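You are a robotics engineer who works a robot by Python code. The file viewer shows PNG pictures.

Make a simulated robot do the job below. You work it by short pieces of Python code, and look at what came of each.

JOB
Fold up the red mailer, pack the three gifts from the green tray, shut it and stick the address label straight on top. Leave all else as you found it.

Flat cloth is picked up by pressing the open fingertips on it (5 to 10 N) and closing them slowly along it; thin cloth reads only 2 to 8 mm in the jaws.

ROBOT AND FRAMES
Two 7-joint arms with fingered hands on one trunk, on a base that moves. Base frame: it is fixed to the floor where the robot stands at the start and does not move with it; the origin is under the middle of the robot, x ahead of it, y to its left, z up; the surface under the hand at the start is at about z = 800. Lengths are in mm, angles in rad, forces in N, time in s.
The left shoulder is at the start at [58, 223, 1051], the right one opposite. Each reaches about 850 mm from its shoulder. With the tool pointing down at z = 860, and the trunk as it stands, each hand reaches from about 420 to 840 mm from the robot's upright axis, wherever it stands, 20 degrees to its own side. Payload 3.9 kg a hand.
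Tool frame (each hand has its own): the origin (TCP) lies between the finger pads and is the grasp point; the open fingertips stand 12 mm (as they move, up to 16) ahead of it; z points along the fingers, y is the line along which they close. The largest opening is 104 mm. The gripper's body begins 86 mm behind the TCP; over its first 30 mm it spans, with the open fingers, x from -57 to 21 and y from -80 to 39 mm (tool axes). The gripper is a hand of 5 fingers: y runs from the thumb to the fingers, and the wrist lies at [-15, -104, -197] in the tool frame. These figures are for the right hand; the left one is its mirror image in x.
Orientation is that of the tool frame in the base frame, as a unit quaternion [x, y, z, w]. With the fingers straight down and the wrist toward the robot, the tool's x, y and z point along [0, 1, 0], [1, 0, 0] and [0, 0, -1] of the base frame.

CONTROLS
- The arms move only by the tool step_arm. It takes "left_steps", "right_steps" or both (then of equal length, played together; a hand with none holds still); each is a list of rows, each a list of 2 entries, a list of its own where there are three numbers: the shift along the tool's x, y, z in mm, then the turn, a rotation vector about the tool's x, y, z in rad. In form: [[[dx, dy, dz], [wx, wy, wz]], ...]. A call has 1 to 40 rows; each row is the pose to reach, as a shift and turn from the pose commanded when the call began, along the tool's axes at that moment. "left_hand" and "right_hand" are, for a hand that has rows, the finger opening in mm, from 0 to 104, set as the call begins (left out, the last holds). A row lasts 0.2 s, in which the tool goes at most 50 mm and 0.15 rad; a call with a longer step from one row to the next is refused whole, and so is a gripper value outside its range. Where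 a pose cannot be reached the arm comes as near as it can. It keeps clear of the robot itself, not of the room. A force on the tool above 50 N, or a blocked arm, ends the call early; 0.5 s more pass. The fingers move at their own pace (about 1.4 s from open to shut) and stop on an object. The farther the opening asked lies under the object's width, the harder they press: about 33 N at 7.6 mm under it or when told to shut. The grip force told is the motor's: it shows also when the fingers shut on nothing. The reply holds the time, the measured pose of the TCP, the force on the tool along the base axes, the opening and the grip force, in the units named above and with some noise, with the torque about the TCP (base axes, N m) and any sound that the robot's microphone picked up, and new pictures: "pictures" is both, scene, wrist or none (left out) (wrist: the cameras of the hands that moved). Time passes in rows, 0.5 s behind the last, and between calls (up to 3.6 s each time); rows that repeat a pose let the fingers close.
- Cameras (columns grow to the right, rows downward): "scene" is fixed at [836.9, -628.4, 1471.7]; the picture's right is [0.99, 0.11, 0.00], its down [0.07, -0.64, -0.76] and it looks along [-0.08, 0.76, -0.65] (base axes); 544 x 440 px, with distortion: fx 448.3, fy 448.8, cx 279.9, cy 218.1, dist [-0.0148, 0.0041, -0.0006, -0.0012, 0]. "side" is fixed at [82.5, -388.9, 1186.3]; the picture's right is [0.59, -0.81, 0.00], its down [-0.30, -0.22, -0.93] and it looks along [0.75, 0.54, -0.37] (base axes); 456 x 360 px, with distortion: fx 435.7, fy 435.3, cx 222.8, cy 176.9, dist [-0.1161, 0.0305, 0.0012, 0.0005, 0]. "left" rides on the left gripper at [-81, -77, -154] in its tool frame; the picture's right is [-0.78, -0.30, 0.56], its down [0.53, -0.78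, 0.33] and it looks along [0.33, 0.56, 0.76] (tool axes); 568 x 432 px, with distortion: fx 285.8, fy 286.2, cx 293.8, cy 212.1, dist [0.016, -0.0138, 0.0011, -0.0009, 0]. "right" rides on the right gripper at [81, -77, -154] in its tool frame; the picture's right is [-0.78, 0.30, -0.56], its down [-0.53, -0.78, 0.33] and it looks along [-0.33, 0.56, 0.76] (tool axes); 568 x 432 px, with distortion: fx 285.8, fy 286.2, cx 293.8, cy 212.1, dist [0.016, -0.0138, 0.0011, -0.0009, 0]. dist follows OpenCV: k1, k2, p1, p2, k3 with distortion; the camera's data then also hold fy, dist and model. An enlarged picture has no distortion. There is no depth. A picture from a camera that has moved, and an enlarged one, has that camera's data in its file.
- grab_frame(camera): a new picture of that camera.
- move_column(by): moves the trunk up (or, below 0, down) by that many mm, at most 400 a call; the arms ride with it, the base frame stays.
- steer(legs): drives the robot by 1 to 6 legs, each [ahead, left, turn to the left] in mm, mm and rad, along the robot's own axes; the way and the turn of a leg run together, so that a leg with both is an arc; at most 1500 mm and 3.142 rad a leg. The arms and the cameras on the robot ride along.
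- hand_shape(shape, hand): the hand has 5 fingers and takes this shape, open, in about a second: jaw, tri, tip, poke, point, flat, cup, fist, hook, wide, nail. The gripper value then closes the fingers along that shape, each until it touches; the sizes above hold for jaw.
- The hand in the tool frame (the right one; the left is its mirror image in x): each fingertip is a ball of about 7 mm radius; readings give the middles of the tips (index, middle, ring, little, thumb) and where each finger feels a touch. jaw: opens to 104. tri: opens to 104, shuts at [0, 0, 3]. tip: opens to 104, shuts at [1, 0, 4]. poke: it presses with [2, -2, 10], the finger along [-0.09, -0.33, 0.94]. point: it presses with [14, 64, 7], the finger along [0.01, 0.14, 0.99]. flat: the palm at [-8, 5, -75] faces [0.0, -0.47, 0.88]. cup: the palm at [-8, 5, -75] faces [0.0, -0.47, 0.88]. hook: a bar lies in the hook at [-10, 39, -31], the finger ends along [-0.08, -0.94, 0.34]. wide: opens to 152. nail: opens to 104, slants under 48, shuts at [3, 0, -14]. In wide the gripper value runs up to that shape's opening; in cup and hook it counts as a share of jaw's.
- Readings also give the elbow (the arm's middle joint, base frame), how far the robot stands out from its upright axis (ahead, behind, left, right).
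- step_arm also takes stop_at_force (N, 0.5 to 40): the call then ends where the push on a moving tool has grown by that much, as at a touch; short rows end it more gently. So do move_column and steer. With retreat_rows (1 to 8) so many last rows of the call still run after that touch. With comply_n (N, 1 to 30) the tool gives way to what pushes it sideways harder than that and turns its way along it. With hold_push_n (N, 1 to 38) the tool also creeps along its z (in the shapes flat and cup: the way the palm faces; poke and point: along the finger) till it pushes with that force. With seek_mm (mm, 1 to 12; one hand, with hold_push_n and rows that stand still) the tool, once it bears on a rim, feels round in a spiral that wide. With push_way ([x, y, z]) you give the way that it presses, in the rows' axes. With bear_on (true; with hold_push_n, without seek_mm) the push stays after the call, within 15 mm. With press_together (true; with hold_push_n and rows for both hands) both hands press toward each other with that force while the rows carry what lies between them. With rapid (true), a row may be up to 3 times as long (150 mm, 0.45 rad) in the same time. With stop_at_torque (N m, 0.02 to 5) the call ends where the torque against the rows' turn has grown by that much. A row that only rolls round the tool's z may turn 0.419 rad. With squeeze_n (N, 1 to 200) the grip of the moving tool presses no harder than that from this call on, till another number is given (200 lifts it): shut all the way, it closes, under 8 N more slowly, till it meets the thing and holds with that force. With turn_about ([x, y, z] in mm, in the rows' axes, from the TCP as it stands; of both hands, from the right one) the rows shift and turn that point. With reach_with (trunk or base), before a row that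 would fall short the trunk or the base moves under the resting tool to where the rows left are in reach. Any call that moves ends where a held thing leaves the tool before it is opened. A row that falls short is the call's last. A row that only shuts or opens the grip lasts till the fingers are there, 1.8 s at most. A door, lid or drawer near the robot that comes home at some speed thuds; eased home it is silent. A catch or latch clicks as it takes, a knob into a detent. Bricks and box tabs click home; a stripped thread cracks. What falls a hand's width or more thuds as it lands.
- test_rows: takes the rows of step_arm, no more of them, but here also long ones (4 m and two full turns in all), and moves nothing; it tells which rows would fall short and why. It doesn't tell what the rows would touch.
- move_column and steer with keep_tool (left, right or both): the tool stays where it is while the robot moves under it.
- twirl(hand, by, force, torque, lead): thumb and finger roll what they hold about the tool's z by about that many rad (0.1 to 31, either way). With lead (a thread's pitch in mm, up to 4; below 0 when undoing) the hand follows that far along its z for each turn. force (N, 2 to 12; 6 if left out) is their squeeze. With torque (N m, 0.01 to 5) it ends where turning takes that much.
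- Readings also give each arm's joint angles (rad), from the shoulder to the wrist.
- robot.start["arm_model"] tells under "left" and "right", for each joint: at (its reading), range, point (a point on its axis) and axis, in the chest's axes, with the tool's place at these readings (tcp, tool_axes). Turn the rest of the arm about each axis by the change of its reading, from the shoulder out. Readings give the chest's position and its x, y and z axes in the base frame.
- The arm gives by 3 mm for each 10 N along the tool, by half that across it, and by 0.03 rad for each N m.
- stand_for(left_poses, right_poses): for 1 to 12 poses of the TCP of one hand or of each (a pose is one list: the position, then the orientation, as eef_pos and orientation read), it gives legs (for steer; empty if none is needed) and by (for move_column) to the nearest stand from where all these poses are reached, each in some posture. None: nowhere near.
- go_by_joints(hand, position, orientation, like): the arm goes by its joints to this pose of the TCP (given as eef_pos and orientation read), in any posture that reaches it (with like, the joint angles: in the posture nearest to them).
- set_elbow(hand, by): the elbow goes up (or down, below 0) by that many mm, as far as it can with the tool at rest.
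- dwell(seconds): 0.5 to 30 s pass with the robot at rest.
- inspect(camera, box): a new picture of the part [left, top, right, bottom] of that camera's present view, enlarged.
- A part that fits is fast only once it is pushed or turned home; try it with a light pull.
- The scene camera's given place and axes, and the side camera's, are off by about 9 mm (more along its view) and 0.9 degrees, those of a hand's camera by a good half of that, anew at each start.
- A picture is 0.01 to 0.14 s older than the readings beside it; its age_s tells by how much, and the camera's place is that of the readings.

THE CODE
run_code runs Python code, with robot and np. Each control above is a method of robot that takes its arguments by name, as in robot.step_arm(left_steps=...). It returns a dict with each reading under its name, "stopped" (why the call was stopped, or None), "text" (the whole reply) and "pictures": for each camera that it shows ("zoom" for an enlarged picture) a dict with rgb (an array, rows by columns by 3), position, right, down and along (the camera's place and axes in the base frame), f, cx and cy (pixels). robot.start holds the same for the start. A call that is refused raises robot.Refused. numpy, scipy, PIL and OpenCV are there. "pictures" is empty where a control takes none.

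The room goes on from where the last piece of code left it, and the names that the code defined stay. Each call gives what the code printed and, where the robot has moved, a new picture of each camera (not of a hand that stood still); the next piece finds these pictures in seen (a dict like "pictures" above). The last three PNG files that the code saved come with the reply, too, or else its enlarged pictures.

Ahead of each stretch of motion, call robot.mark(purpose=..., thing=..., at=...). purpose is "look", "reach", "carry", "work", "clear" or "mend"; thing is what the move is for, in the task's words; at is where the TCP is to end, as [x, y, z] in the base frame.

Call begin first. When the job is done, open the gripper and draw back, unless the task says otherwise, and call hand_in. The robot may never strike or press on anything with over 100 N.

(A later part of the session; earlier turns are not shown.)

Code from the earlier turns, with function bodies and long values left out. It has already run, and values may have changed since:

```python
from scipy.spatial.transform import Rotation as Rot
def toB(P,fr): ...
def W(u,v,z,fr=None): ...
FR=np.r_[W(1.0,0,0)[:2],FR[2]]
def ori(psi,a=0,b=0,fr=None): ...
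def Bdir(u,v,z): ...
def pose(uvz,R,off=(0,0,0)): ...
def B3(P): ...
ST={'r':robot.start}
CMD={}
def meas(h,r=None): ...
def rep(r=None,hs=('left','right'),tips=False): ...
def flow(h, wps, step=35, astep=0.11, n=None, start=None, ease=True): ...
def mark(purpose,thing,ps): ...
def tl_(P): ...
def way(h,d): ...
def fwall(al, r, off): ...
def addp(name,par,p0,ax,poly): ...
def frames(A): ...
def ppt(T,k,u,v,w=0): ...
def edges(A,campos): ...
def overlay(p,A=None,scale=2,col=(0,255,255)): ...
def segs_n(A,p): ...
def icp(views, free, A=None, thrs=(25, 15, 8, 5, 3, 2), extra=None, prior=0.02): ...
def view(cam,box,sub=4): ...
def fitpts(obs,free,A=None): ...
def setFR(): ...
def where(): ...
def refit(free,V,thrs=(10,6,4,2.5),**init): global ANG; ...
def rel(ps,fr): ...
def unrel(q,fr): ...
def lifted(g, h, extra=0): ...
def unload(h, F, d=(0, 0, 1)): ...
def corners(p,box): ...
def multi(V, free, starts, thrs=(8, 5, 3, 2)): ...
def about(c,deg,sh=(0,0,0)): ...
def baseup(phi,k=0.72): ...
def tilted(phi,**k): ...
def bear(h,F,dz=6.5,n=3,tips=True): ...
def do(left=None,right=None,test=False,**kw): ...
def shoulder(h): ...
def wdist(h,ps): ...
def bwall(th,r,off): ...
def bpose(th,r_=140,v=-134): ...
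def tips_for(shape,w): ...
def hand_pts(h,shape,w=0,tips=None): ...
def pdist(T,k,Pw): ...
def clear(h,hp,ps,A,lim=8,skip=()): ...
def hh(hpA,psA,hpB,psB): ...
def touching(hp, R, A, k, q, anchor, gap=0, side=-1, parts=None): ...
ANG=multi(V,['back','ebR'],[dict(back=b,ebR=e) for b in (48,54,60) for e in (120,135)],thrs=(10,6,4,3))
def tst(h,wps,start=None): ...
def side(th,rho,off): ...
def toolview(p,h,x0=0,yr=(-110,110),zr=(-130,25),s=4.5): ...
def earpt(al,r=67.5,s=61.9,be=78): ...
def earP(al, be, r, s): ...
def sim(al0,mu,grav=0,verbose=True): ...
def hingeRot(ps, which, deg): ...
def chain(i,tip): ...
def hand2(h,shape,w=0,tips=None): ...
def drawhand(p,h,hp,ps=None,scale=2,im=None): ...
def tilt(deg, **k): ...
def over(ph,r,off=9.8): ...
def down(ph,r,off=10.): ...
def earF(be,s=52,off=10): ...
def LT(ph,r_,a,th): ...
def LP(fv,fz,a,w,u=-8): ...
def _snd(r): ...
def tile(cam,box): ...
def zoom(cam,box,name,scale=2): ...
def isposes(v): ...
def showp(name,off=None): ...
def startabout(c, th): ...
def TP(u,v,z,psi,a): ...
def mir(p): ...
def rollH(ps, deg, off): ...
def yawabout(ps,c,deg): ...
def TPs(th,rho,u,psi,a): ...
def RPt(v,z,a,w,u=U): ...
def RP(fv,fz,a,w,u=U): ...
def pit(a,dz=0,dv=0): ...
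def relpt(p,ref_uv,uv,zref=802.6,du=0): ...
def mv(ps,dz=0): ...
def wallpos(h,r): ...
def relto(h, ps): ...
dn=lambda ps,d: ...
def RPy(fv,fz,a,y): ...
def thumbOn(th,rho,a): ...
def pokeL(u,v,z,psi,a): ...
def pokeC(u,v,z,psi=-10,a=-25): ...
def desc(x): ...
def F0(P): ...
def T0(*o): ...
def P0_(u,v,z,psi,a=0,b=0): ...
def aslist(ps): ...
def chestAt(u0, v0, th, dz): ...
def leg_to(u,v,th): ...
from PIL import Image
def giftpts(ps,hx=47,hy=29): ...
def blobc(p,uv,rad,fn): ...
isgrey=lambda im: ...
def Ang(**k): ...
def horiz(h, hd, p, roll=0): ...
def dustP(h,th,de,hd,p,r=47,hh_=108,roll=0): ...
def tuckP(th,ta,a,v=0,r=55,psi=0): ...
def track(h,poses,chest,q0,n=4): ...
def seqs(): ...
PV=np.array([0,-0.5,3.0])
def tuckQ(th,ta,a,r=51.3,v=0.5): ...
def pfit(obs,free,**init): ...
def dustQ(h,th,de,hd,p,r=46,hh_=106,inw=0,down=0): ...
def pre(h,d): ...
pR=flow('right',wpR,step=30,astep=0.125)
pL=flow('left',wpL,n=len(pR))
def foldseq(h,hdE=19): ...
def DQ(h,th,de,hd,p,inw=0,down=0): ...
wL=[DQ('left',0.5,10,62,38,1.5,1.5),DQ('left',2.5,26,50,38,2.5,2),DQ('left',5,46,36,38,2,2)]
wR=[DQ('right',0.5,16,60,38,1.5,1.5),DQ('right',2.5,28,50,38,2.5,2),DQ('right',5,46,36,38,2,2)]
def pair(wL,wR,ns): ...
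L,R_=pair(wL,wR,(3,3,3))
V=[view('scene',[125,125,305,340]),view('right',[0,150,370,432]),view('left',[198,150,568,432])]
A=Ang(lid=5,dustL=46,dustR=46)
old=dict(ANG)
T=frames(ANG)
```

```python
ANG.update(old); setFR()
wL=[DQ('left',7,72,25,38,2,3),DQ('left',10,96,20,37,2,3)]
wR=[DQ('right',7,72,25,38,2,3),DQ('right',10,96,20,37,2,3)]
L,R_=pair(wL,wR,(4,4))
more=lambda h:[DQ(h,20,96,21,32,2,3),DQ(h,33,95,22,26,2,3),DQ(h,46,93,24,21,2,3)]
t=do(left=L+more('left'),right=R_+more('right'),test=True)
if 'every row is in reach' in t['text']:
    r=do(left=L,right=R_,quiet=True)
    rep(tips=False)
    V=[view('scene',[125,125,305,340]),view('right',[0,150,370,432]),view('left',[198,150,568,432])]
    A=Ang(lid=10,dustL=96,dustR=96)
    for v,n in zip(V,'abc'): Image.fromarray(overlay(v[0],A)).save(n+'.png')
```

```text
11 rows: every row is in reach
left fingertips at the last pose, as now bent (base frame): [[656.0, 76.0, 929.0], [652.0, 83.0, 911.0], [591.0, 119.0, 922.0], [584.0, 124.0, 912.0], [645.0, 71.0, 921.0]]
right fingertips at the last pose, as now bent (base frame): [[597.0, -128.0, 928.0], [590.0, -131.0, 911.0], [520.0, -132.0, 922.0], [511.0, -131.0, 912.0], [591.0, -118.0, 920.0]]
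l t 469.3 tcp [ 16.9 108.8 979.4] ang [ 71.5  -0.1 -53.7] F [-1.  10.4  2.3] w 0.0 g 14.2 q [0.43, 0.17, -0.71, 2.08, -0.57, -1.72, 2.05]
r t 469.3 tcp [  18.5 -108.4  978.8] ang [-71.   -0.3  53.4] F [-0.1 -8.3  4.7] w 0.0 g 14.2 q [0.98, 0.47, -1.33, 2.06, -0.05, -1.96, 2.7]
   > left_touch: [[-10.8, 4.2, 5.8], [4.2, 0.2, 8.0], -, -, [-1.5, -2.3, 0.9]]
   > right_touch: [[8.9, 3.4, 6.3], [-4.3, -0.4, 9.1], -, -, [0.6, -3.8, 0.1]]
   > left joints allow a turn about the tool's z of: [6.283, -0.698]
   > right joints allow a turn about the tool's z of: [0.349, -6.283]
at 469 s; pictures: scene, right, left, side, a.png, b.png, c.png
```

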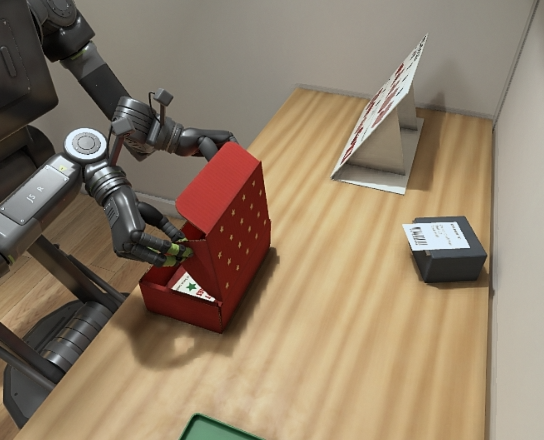

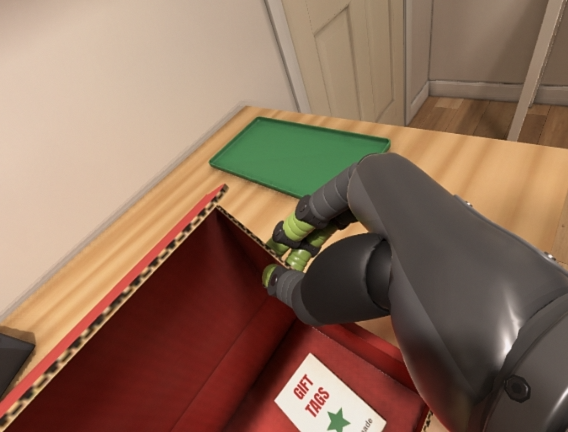

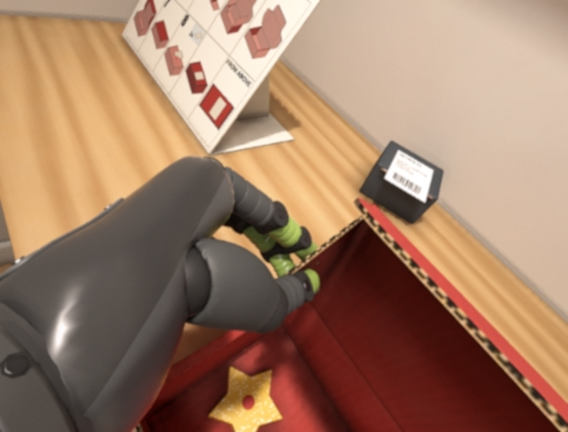

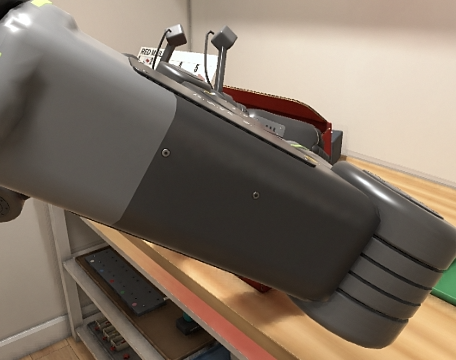

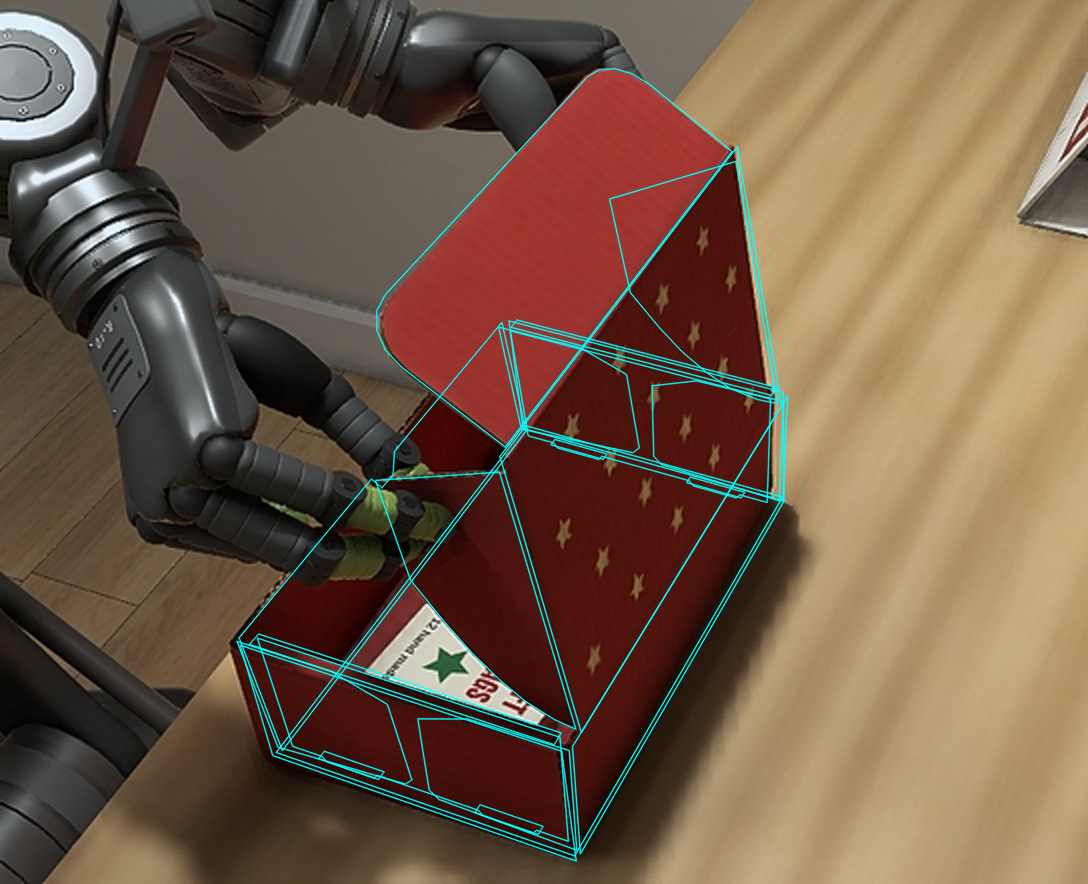

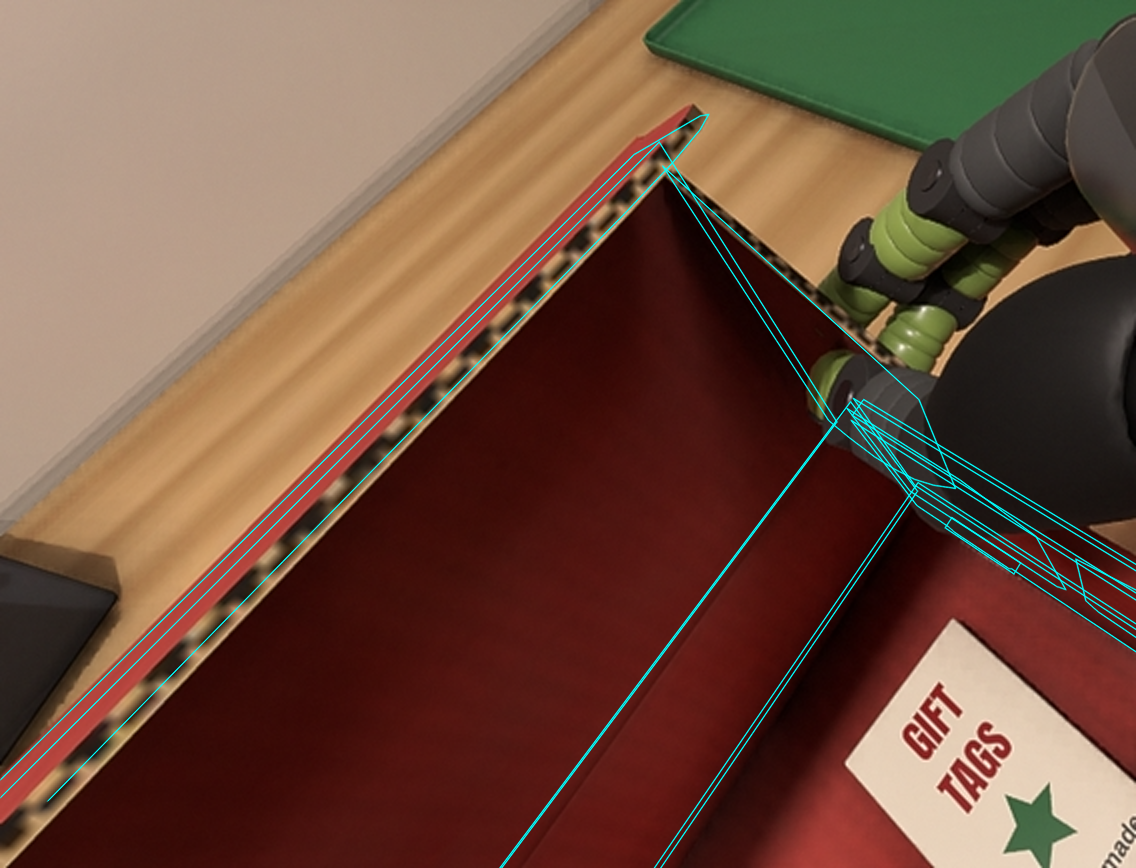

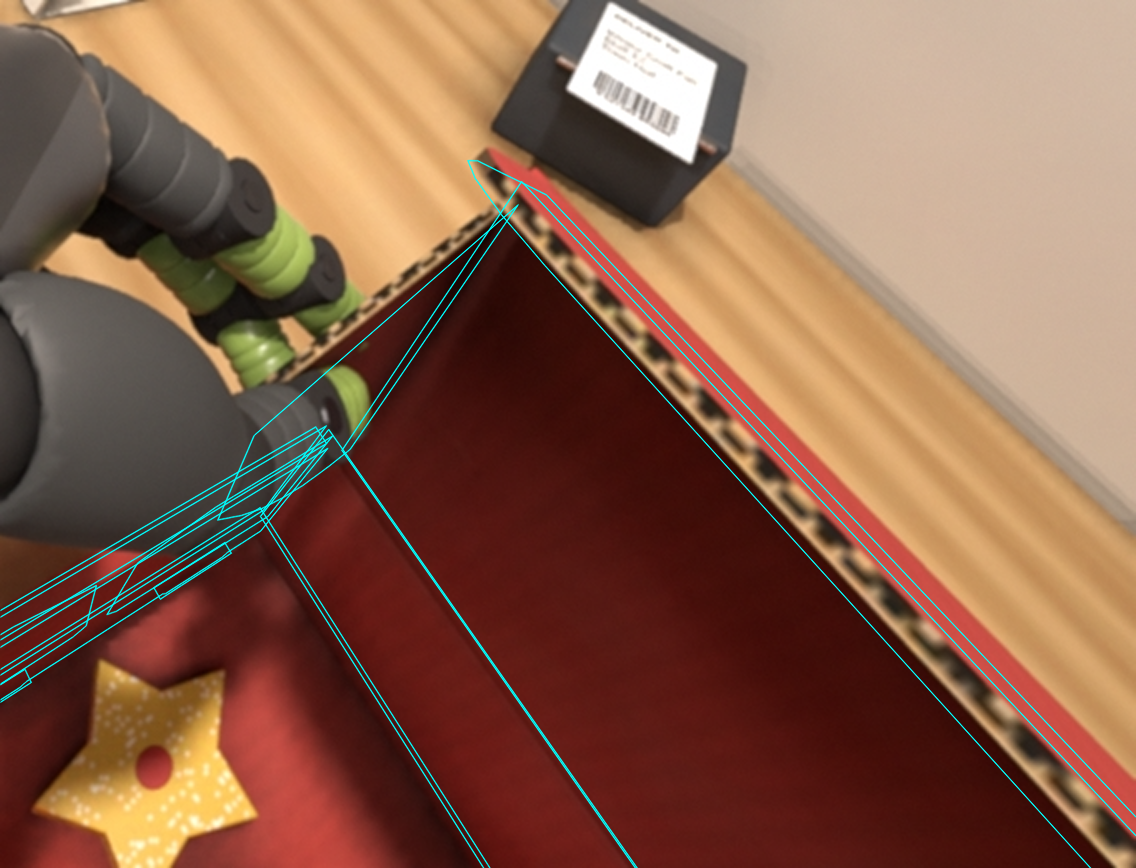

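```python
wL=[DQ('left',20,97,21,32,4,3),DQ('left',33,96,22,26,4,3)]
wR=[DQ('right',20,96,21,32,2,3),DQ('right',33,95,22,26,2,3)]
L,R_=pair(wL,wR,(3,4))
mark('work','lid of the mailer',DQ('right',46,93,24,21))
r=do(left=L,right=R_,quiet=True)
rep(tips=True)
V=[view('scene',[125,125,305,340]),view('right',[0,150,370,432]),view('left',[198,150,568,432])]
A=Ang(lid=33,dustL=94,dustR=94)
Image.fromarray(V[0][0]['rgb']).resize((1088,884),Image.LANCZOS).save('a.png')
for v,n in zip(V[1:],'bc'): Image.fromarray(overlay(v[0],A)).save(n+'.png')
```

```text
l t 471.3 tcp [-18.2 106.6 950. ] ang [ 69.6  -0.3 -64.7] F [-1.1 11.   4.5] w 0.0 g 14.1 q [0.22, 0.27, -0.78, 2.14, -0.75, -1.49, 2.3]
   tips [[-7.3, 112.5, 955.6], [-15.2, 111.7, 942.0], [-85.0, 127.5, 955.7], [-94.9, 129.8, 947.0], [-18.0, 99.1, 949.4]]
r t 471.3 tcp [ -17.5 -108.1  948.3] ang [-69.1  -0.   64.5] F [-0.9 -9.1  4.5] w 0.0 g 13.6 q [0.66, 0.5, -1.27, 2.13, -0.48, -1.81, 2.72]
   tips [[-7.7, -111.5, 953.9], [-17.2, -111.7, 938.8], [-85.0, -129.5, 954.0], [-93.7, -130.9, 945.2], [-17.9, -99.0, 946.9]]
   > left_touch: [[-9.9, 5.1, 6.5], [5.2, 3.3, 9.9], -, -, [1.1, -5.3, -3.8]]
   > right_touch: [[9.8, 4.6, 5.6], [-6.5, 1.2, 10.4], -, -, [-0.2, -7.1, -3.8]]
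   > left joints allow a turn about the tool's z of: [3.84, -1.047]
   > right joints allow a turn about the tool's z of: [1.571, -6.283]
at 471 s; pictures: scene, right, left, side, a.png, b.png, c.png
```

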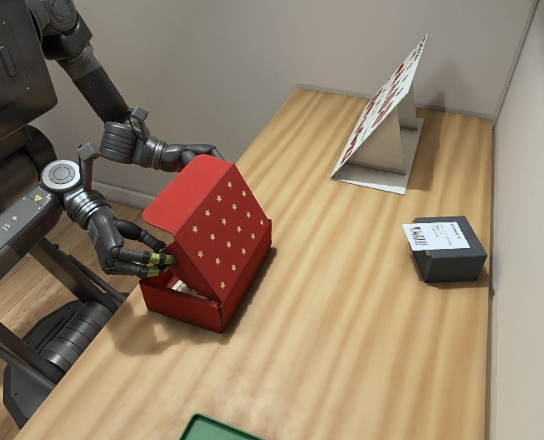

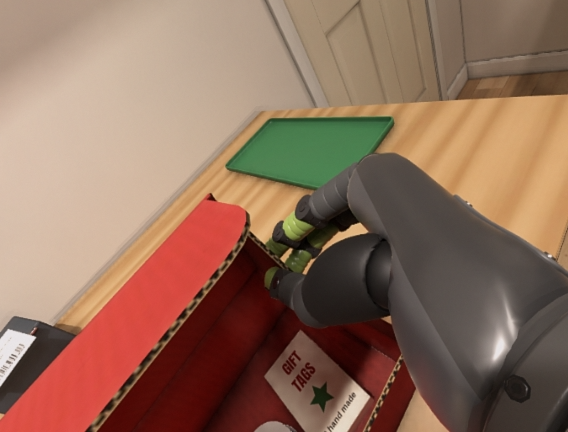

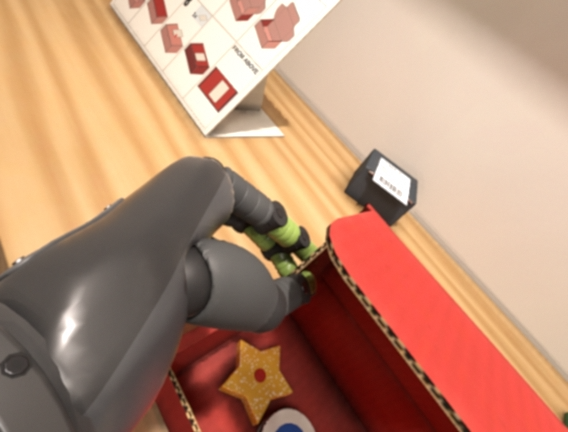

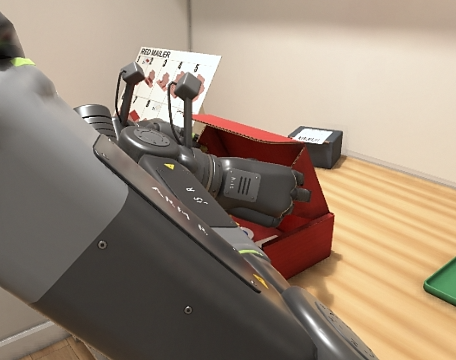

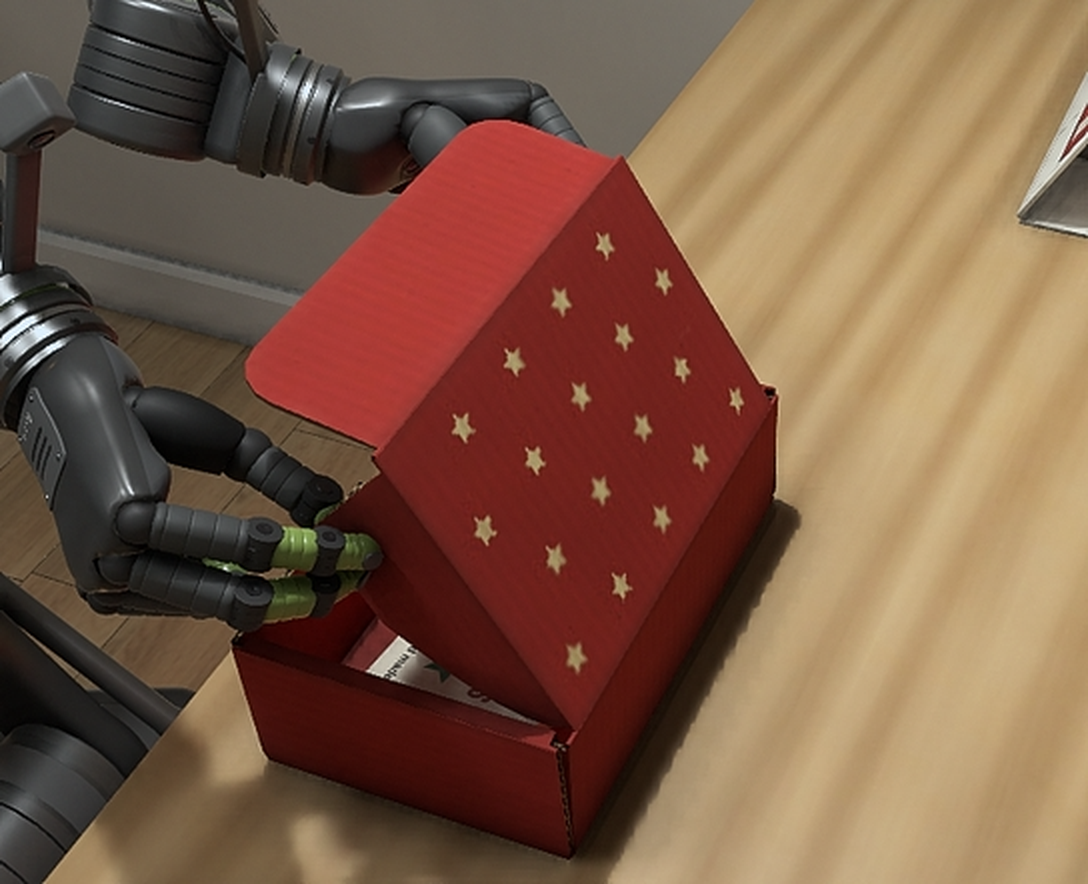

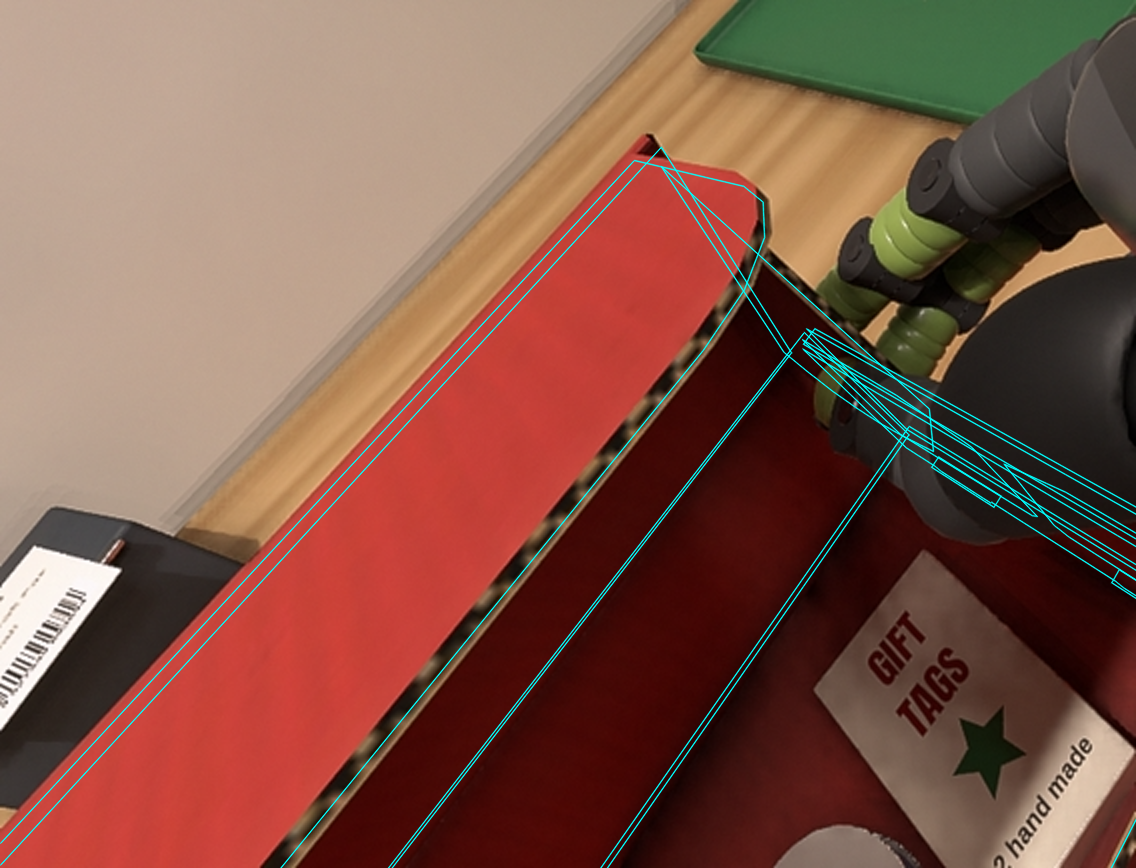

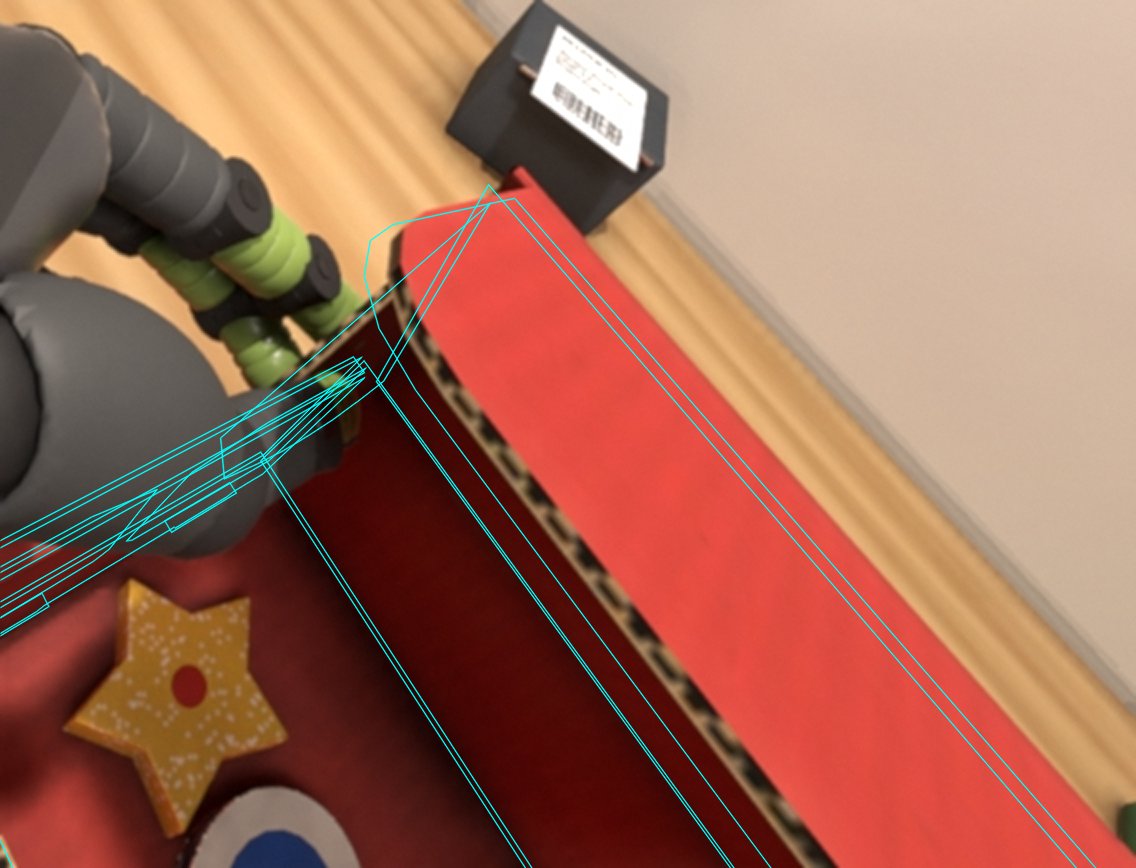

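```python
ps_=V[0][0]
A=pfit([(ps_,(622,157),'lid',301,110),(ps_,(374,458),'lid',301,-110),(ps_,(570,858),'base',76.3,-120.7),(ps_,(268,760),'base',-76.3,-120.7),(ps_,(776,498),'base',76.3,120.7),(ps_,(776,393),'back',151.8,118),(ps_,(570,746),'back',151.8,-118),(ps_,(232,640),'front',-151.3,-118)],['x','y','th','lid','back'],lid=32,dustL=95,dustR=96)
print(np.round(toB(np.array([A['x'],A['y'],800]),FR),1), A['th']-ANG['th'])
Image.fromarray(overlay(ps_,A)).save('a.png')
Image.fromarray(overlay(V[1][0],A)).save('b.png');Image.fromarray(overlay(V[2][0],A)).save('c.png')
T=frames(A)
def onflap(h,A,r=None):
    r=r or ST['r']; k='dustL' if h=='left' else 'dustR'; T=frames(A); s=1 if h=='left' else -1
    P,R=meas(h); o=ppt(T,k,151.3,s*109.7); e1=ppt(T,k,152.3,s*109.7)-o; e2=ppt(T,k,151.3,s*110.7)-o; n=np.cross(e1,e2)
    for t in r[h+'_touch']:
        if t is None or isinstance(t,str): continue
        X=P+R.apply(t); print(h,np.round([(X-o)@e1,(X-o)@e2,(X-o)@n],1))
print(ST['r']['left_touch'])
for h in ('left','right'): onflap(h,A)
```

```text
{'x': np.float64(644.2), 'y': np.float64(-33.3), 'th': np.float64(-15.1), 'lid': np.float64(32.4), 'back': np.float64(87.1)} [-0.5 -1.5  0.1  0.2  1.6  0.2  2.7 -1.8 -2.  -0.8  2.   1.3 -1.6  0.8
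 -2.   1.1]
[-2.2 -2.2] 0.7929078729086569
[[-9.9, 5.1, 6.5], [5.2, 3.3, 9.9], None, None, [1.1, -5.3, -3.8]]
left [110.7  32.9  -3.3]
left [99.4 43.6 -3.8]
left [114.1  50.6  -0.2]
right [111.1  36.8   1. ]
right [98.3 48.4 -0. ]
right [114.6  53.8  -3.8]
at 471 s; pictures: a.png, b.png, c.png
```

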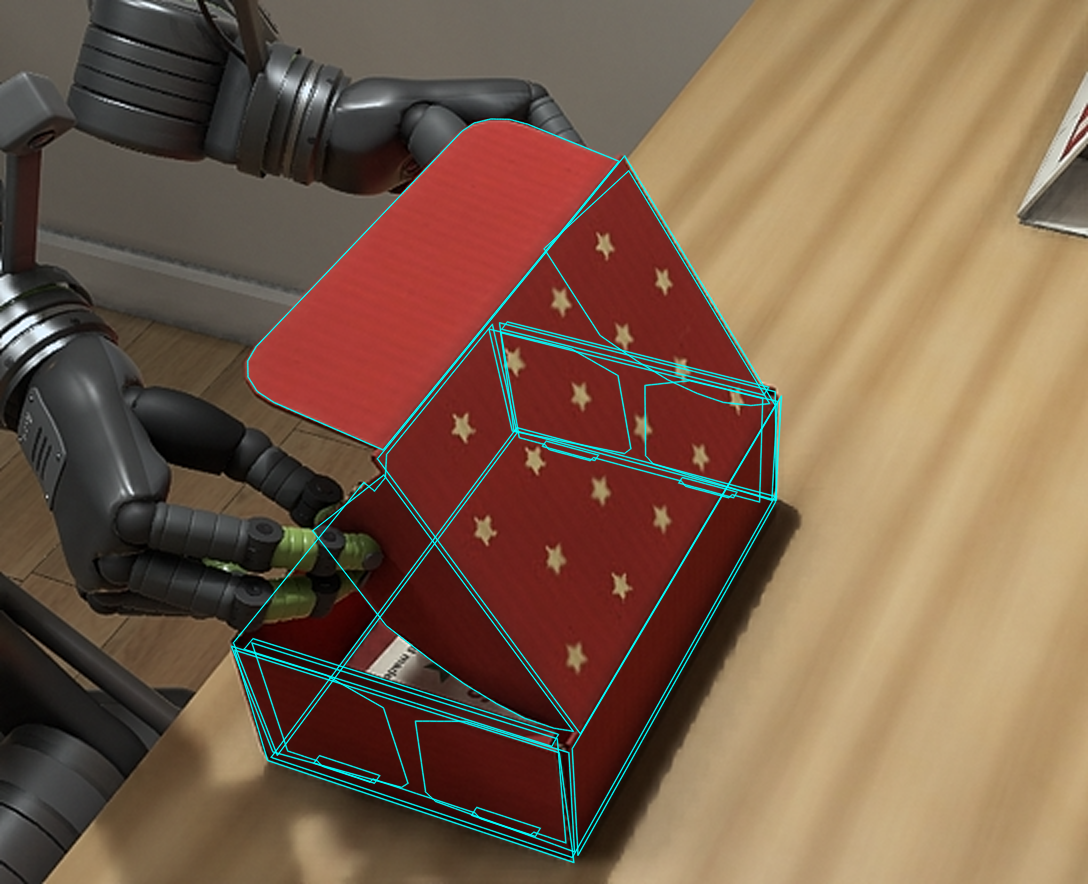

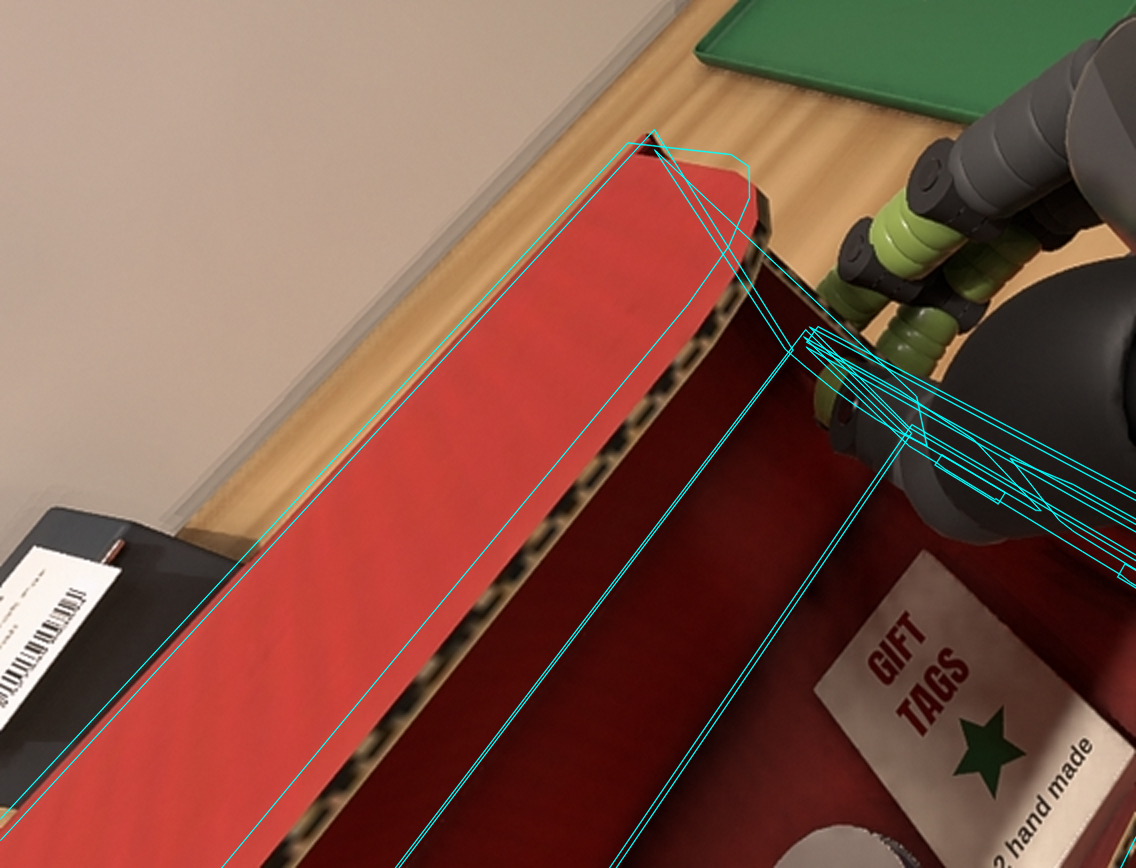

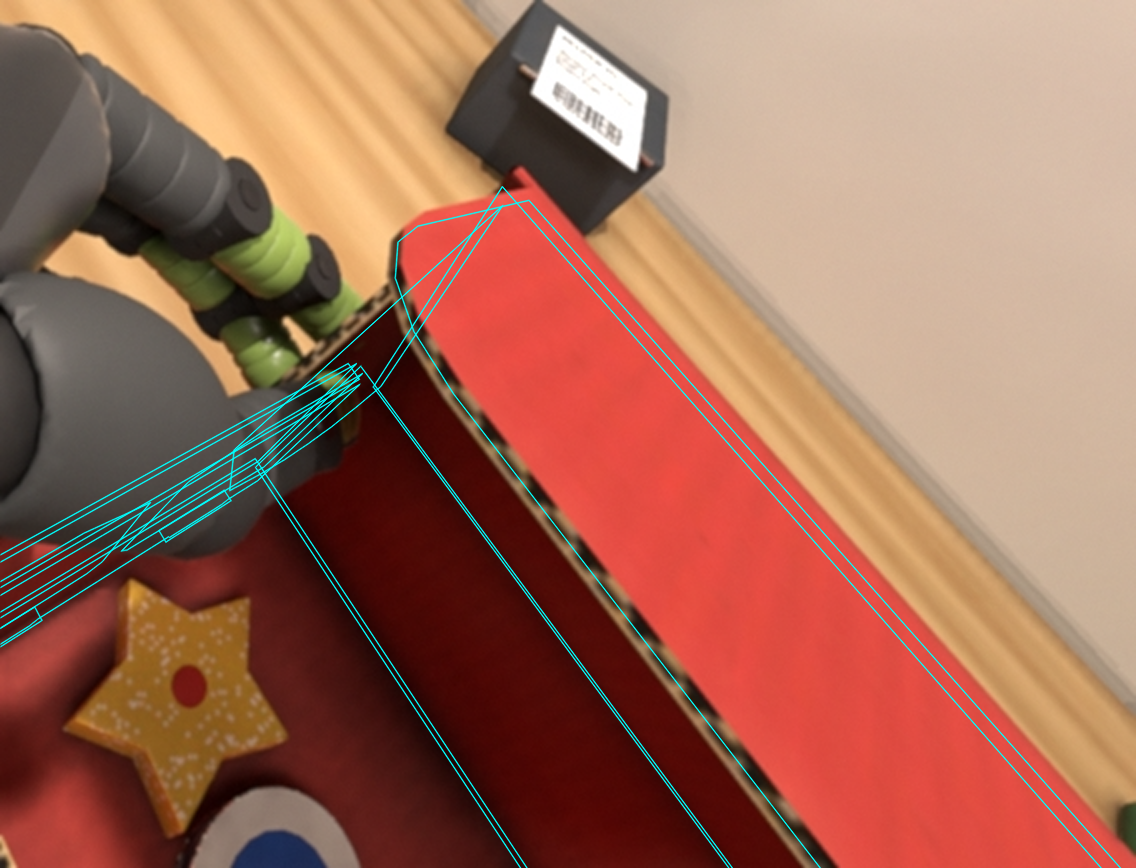

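```python
d=Bdir(-2,-1,0); ANG['x']+=d[0]; ANG['y']+=d[1]; ANG['th']+=0.3; setFR()
wL=[DQ('left',40,93,22,23,2,3),DQ('left',47,90,22,21,1,3)]
wR=[DQ('right',40,93,22,23,2,3),DQ('right',47,90,22,21,1,3)]
for h,w in (('left',wL),('right',wR)):
    print(np.round(B3(CMD[h][0]),1),[np.round(B3(p[0]),1).tolist() for p in w], clear(h,hand2(h,'tri',3),w[-1],Ang(lid=47,dustL=89,dustR=89),lim=14))
L,R_=pair(wL,wR,(3,3))
r=do(left=L,right=R_,squeeze_n=8,quiet=True)
rep(tips=True)
V=[view('scene',[125,125,305,340])]
A=Ang(lid=47,dustL=89,dustR=89)
Image.fromarray(overlay(V[0][0],A)).save('a.png')
for h in ('left','right'): onflap(h,A)
```

```text
[-13.1 103.6 943. ] [[-23.6, 106.9, 931.0], [-29.8, 110.2, 918.2]] ['front-little 13(-172,123,in)', 'tuck-thumbbase 13(376,111,in)', 'dustL-index -4(256,145,out)', 'outL-little 12(-81,216,out)', 'strL-little 13(-81,193,out)']
[ -14.3 -104.2  943. ] [[-23.6, -106.9, 931.0], [-29.8, -110.2, 918.2]] ['front-little 13(-172,-123,in)', 'tuck-thumbbase 13(376,-111,in)', 'dustR-index -4(256,-145,out)', 'outR-little 12(-81,-216,out)', 'strR-little 13(-81,-193,out)']
l t 473.0 tcp [-32.1 112.7 923. ] ang [ 68.7  -0.1 -69.5] F [-2.7  5.7  4.7] w 0.0 g 8.0 q [0.12, 0.34, -0.81, 2.12, -0.86, -1.36, 2.48]
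   tips [[-21.9, 115.4, 931.5], [-29.3, 118.5, 913.4], [-98.8, 134.6, 922.8], [-108.1, 136.8, 913.3], [-32.9, 102.7, 920.9]]
r t 473.0 tcp [ -33.3 -111.   920.9] ang [-68.7  -0.   69.4] F [ 0.7 -5.6  0.9] w 0.0 g 7.6 q [0.44, 0.5, -1.18, 2.1, -0.71, -1.65, 2.74]
   tips [[-23.4, -113.9, 927.5], [-31.6, -115.0, 912.3], [-100.8, -132.9, 920.4], [-108.7, -134.1, 911.0], [-34.7, -100.9, 918.0]]
   > left_touch: [[-10.7, 2.9, 6.5], [8.4, 0.9, 6.2], -, -, [1.7, -5.5, -3.8]]
   > right_touch: [[9.4, 1.9, 6.1], [-6.9, -0.7, 6.4], -, -, [-3.2, -5.7, -3.6]]
   > left joints allow a turn about the tool's z of: [6.283, -1.396]
   > right joints allow a turn about the tool's z of: [1.571, -6.283]
left [110.   33.2  -1.5]
left [102.4  50.8  -1.9]
left [115.6  50.2   1.5]
right [109.3  37.   -0.8]
right [102.6  52.1  -1.5]
right [114.2  53.7  -3.3]
at 473 s; pictures: scene, right, left, side, a.png
```

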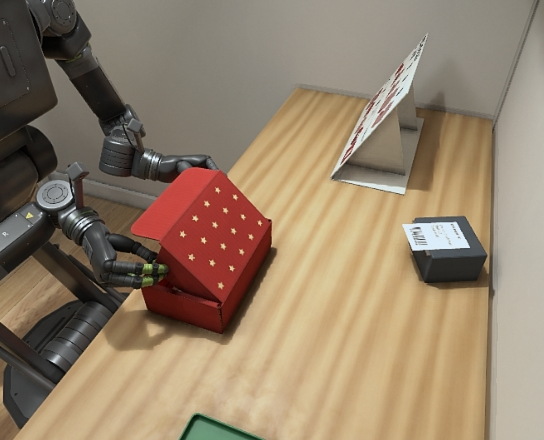

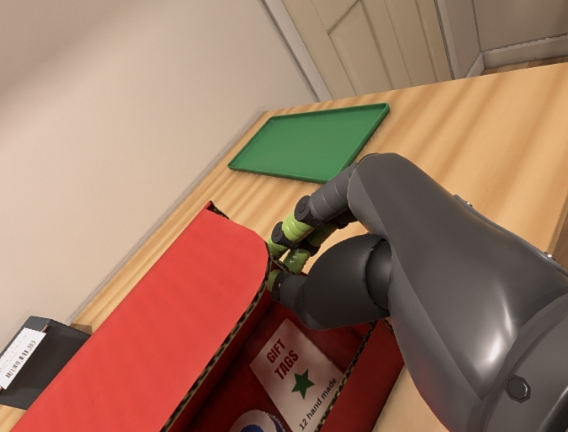

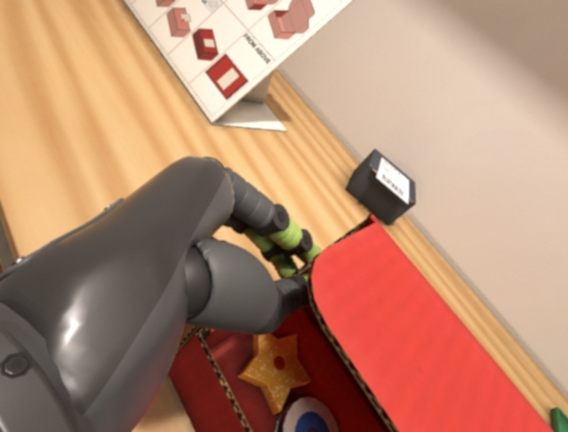

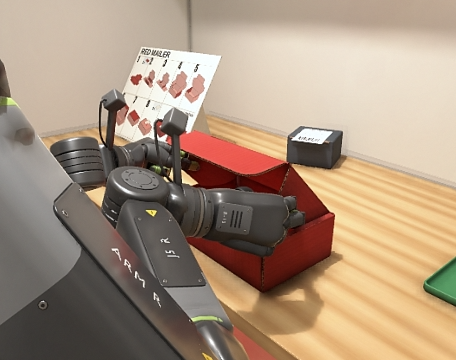

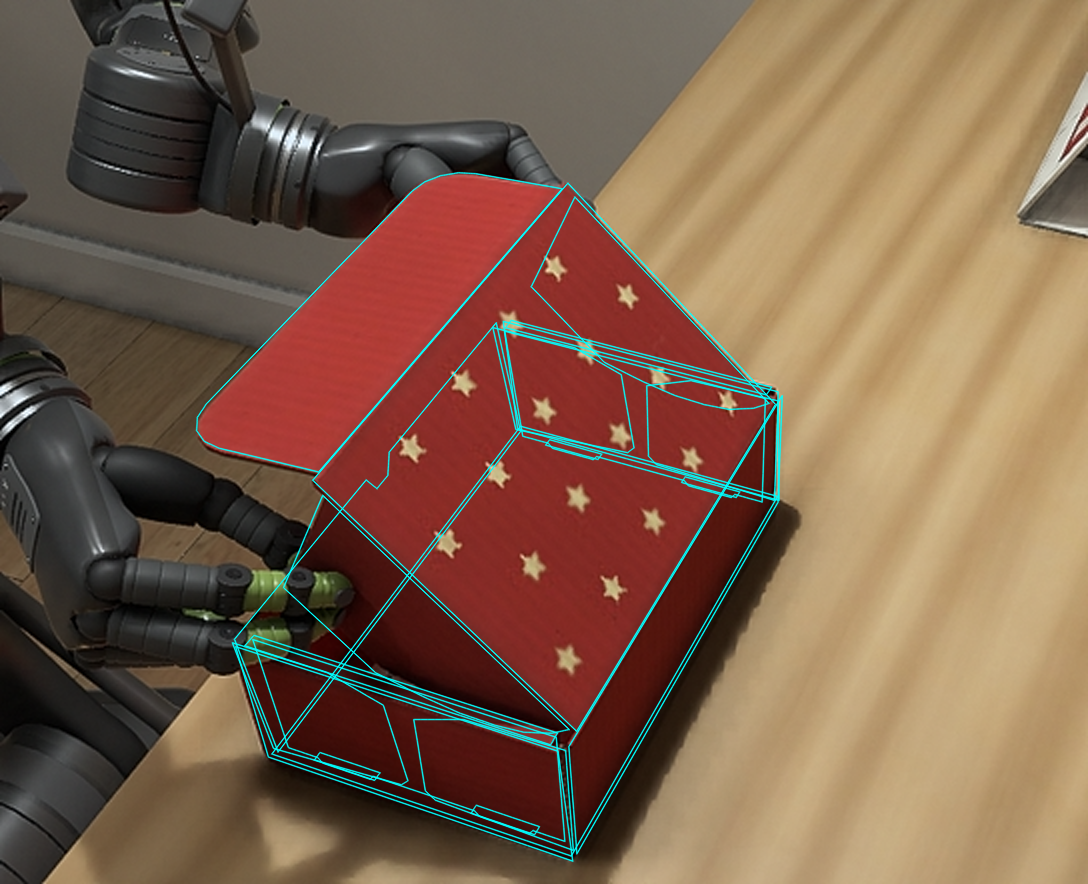

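```python
ANG.update(lid=47,dustL=88.5,dustR=88.5)
PKL=np.array([[-1.9,0.2,3.1],[9.1,-4.5,-46.7],[25.4,-6.2,-55.9],[36.8,-8.6,-60.7],[-5.7,-3.6,-40.6]]); PKR=PKL*[-1,1,1]
hpk={'left':hand2('left','jaw',tips=PKL),'right':hand2('right','jaw',tips=PKR)}
TP_={'left':np.array([-2,1,3.8]),'right':np.array([2,1,3.8])}
def pnorm(T,k):
    o=ppt(T,k,200,0); n=np.cross(ppt(T,k,201,0)-o,ppt(T,k,200,1)-o); return -n   # outer face
def guide(th,ta,r,psi,a,v=-3,gap=0):
    T=frames(Ang(lid=th,tuck=ta)); C=ppt(T,'tuck',300.3+r,v)+pnorm(T,'tuck')*(8.3+gap); R=ori(psi,a); return (C-R.apply(TP_['right']),R)
def presser(th,d,psi,a,v=3,gap=0):
    T=frames(Ang(lid=th)); C=ppt(T,'lid',151.3+d,v)+pnorm(T,'lid')*(8.3+gap); R=ori(psi,a); return (C-R.apply(TP_['left']),R)
print(np.round(Rot.from_euler('z',-FR[2]).apply(pnorm(frames(ANG),'lid')),2))
c=CMD['right']
o1=(c[0]+Bdir(0,-3,1.5),c[1])
o2=(o1[0]+c[1].apply([0,0,-45])+Bdir(0,-4,0),c[1])
o3=(W(-112,-165,975),horiz('right',24,30,-25))
o4=pose((-105,-95,1025),(25,-40))
out=flow('right',[o2,o3,o4],step=24,astep=0.12,start=o1)
hp=hand2('right','tri',26)
for ps in [o1]+out: print(np.round(B3(ps[0])),clear('right',hp,ps,ANG,lim=12),round(wdist('right',ps)))
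G1=guide(47,62,48,22,-35)
print('guide',np.round(B3(G1[0])),clear('right',hpk['right'],G1,Ang(tuck=62),lim=25))
for th,ta,r_,a in [(54,80,50,-42),(60,98,50,-50),(64,103,46,-55),(68,101,38,-55)]:
    g_=guide(th,ta,r_,15,a); A=Ang(lid=th,tuck=ta); T=frames(A)
    print(th,ta,np.round(B3(g_[0])),'tip',np.round(B3(ppt(T,'tuck',369.3,0))),clear('right',hpk['right'],g_,A,lim=14),round(wdist('right',g_)))
for th,d,a in [(47,45,15),(56,45,12),(68,45,10),(92,45,5)]:
    p_=presser(th,d,-20,a); print('press',th,np.round(B3(p_[0])),clear('left',hpk['left'],p_,Ang(lid=th,tuck=62),lim=25),round(wdist('left',p_)))
t=do(right=[o1]+out+[G1,guide(54,80,50,18,-42),guide(60,98,50,15,-50),guide(68,101,38,15,-55)],test=True)
```

```text
[0.71 0.   0.71]
[ -30. -113.  920.] ['dustR-thumb 4(279,-165,in)'] 351
[ -40. -118.  923.] ['dustR-thumb 3(277,-166,in)'] 340
[ -59. -128.  931.] ['dustR-thumb 9(290,-173,in)'] 319
[ -76. -137.  940.] [] 298
[ -90. -148.  950.] [] 277
[-102. -157.  961.] [] 258
[-110. -164.  970.] [] 243
[-112. -165.  977.] [] 235
[-112. -164.  984.] [] 228
[-112. -163.  990.] [] 222
[-112. -160.  996.] [] 216
[-111. -156. 1002.] [] 212
[-111. -151. 1008.] [] 208
[-110. -144. 1012.] [] 205
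[-109. -135. 1017.] [] 204
[-108. -124. 1020.] [] 204
[-107. -111. 1023.] [] 206
[-106. -100. 1024.] [] 209
[-105.  -95. 1025.] [] 210
guide [-76.  -6. 978.] ['tuck-index 0(349,-3,out)']
54 80 [-83.  -6. 943.] tip [-89.   0. 922.] ['tuck-index 0(351,-3,out)'] 306
60 98 [-78.  -6. 915.] tip [-75.   0. 892.] ['tuck-index 1(350,-3,out)'] 341
64 103 [-75.  -6. 906.] tip [-70.  -0. 880.] ['tuck-index 1(346,-3,out)'] 361
68 101 [-77.  -6. 903.] tip [-73.  -0. 870.] ['lid-index 13(314,-2,in)', 'tuck-index 1(338,-3,out)'] 362
press 47 [ 54.   5. 918.] ['lid-index 0(197,3,out)'] 523
press 56 [ 48.   5. 913.] ['lid-index 0(197,3,out)'] 508
press 68 [ 42.   5. 906.] ['lid-index 0(197,3,out)'] 496
press 92 [ 34.   5. 888.] ['lid-index 1(196,3,out)'] 476
23 rows: right hand would fall short: row 8, 9, 10, 11, 12, 13, 14, 15, 16, 17, 18, 19, 20 (row 8: joint 4 at its end (1 is at the shoulder); short by 4.0 mm and 0.035 rad; another posture of the arm reaches the last pose; with reach_with the robot looks for a place from which the rows are in reach)
right fingertips at the last pose, as now bent (base frame): [[577.0, -8.0, 907.0], [575.0, -25.0, 907.0], [513.0, -41.0, 939.0], [508.0, -53.0, 940.0], [566.0, -19.0, 895.0]]
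at 473 s; pictures: scene, side
```

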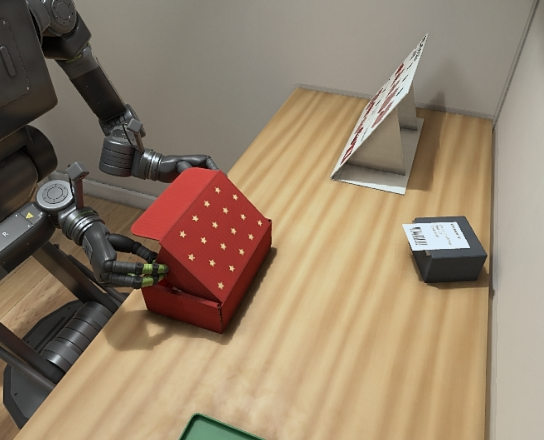

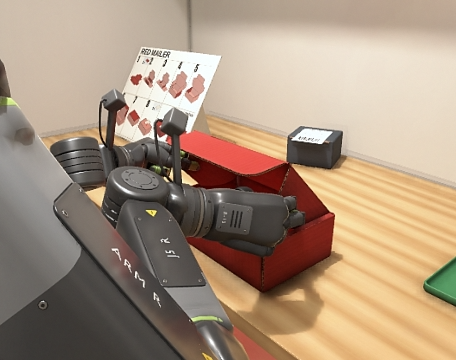

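```python
o1=(c[0]+Bdir(0,-2,1.5),c[1])
o2=(o1[0]+c[1].apply([0,0,-44])+Bdir(0,-3,0),horiz('right',26,22,-3))
o3=(W(-82,-172,955),horiz('right',44,30,-22))
o4=pose((-72,-150,1012),(62,-40))
o5=pose((-76,-70,1022),(55,-35))
out=flow('right',[o2,o3,o4,o5],step=24,astep=0.12,start=o1)
hp=hand2('right','tri',28)
for ps in [o1]+out: print(np.round(B3(ps[0])),clear('right',hp,ps,ANG,lim=14),round(wdist('right',ps)))
G0=guide(47,49,48,50,-33,gap=14); G1=guide(47,62,48,46,-35)
print('guide',np.round(B3(G1[0])),clear('right',hpk['right'],G1,Ang(tuck=62),lim=25),wdist('right',G1),wdist('right',G0))
t=do(right=[o1]+out+[G0,G1,guide(54,80,50,30,-42),guide(60,98,50,18,-50),guide(68,101,38,15,-55)],test=True)
```

```text
[ -30. -112.  920.] ['tuck-thumbbase 12(377,-110,in)', 'dustR-thumb 6(279,-165,in)', 'outR-little 13(-81,-218,out)'] 351
[ -40. -116.  923.] ['dustR-thumb 5(277,-167,in)'] 339
[ -59. -124.  931.] ['dustR-thumb 11(291,-175,in)'] 316
[ -70. -135.  938.] [] 296
[ -75. -146.  942.] [] 284
[ -78. -156.  946.] [] 276
[ -81. -166.  949.] [] 271
[ -82. -171.  953.] [] 269
[ -82. -172.  957.] [] 270
[ -82. -172.  961.] [] 275
[ -81. -171.  966.] [] 279
[ -80. -171.  971.] [] 285
[ -79. -170.  975.] [] 291
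[ -78. -169.  980.] [] 298
[ -77. -167.  985.] [] 305
[ -76. -165.  990.] [] 312
[ -75. -163.  994.] [] 319
[ -74. -161.  999.] [] 326
[ -73. -158. 1003.] [] 334
[ -72. -155. 1007.] [] 341
[ -72. -151. 1011.] [] 348
[ -73. -137. 1015.] [] 337
[ -74. -115. 1018.] [] 323
[ -75.  -92. 1020.] [] 312
[ -76.  -77. 1021.] [] 306
[ -76.  -70. 1022.] [] 304
guide [-75.  -7. 978.] ['tuck-index 0(348,-3,out)'] 304 303
31 rows: right hand would fall short: row 29, 30, 31 (row 29: the arm would meet the robot's body; short by 7.0 mm and 0.052 rad; another posture of the arm reaches the last pose; with reach_with the robot looks for a place from which the rows are in reach)
right fingertips at the last pose, as now bent (base frame): [[577.0, -8.0, 907.0], [575.0, -25.0, 907.0], [513.0, -41.0, 939.0], [508.0, -53.0, 940.0], [566.0, -19.0, 895.0]]
at 473 s; pictures: scene, side
```

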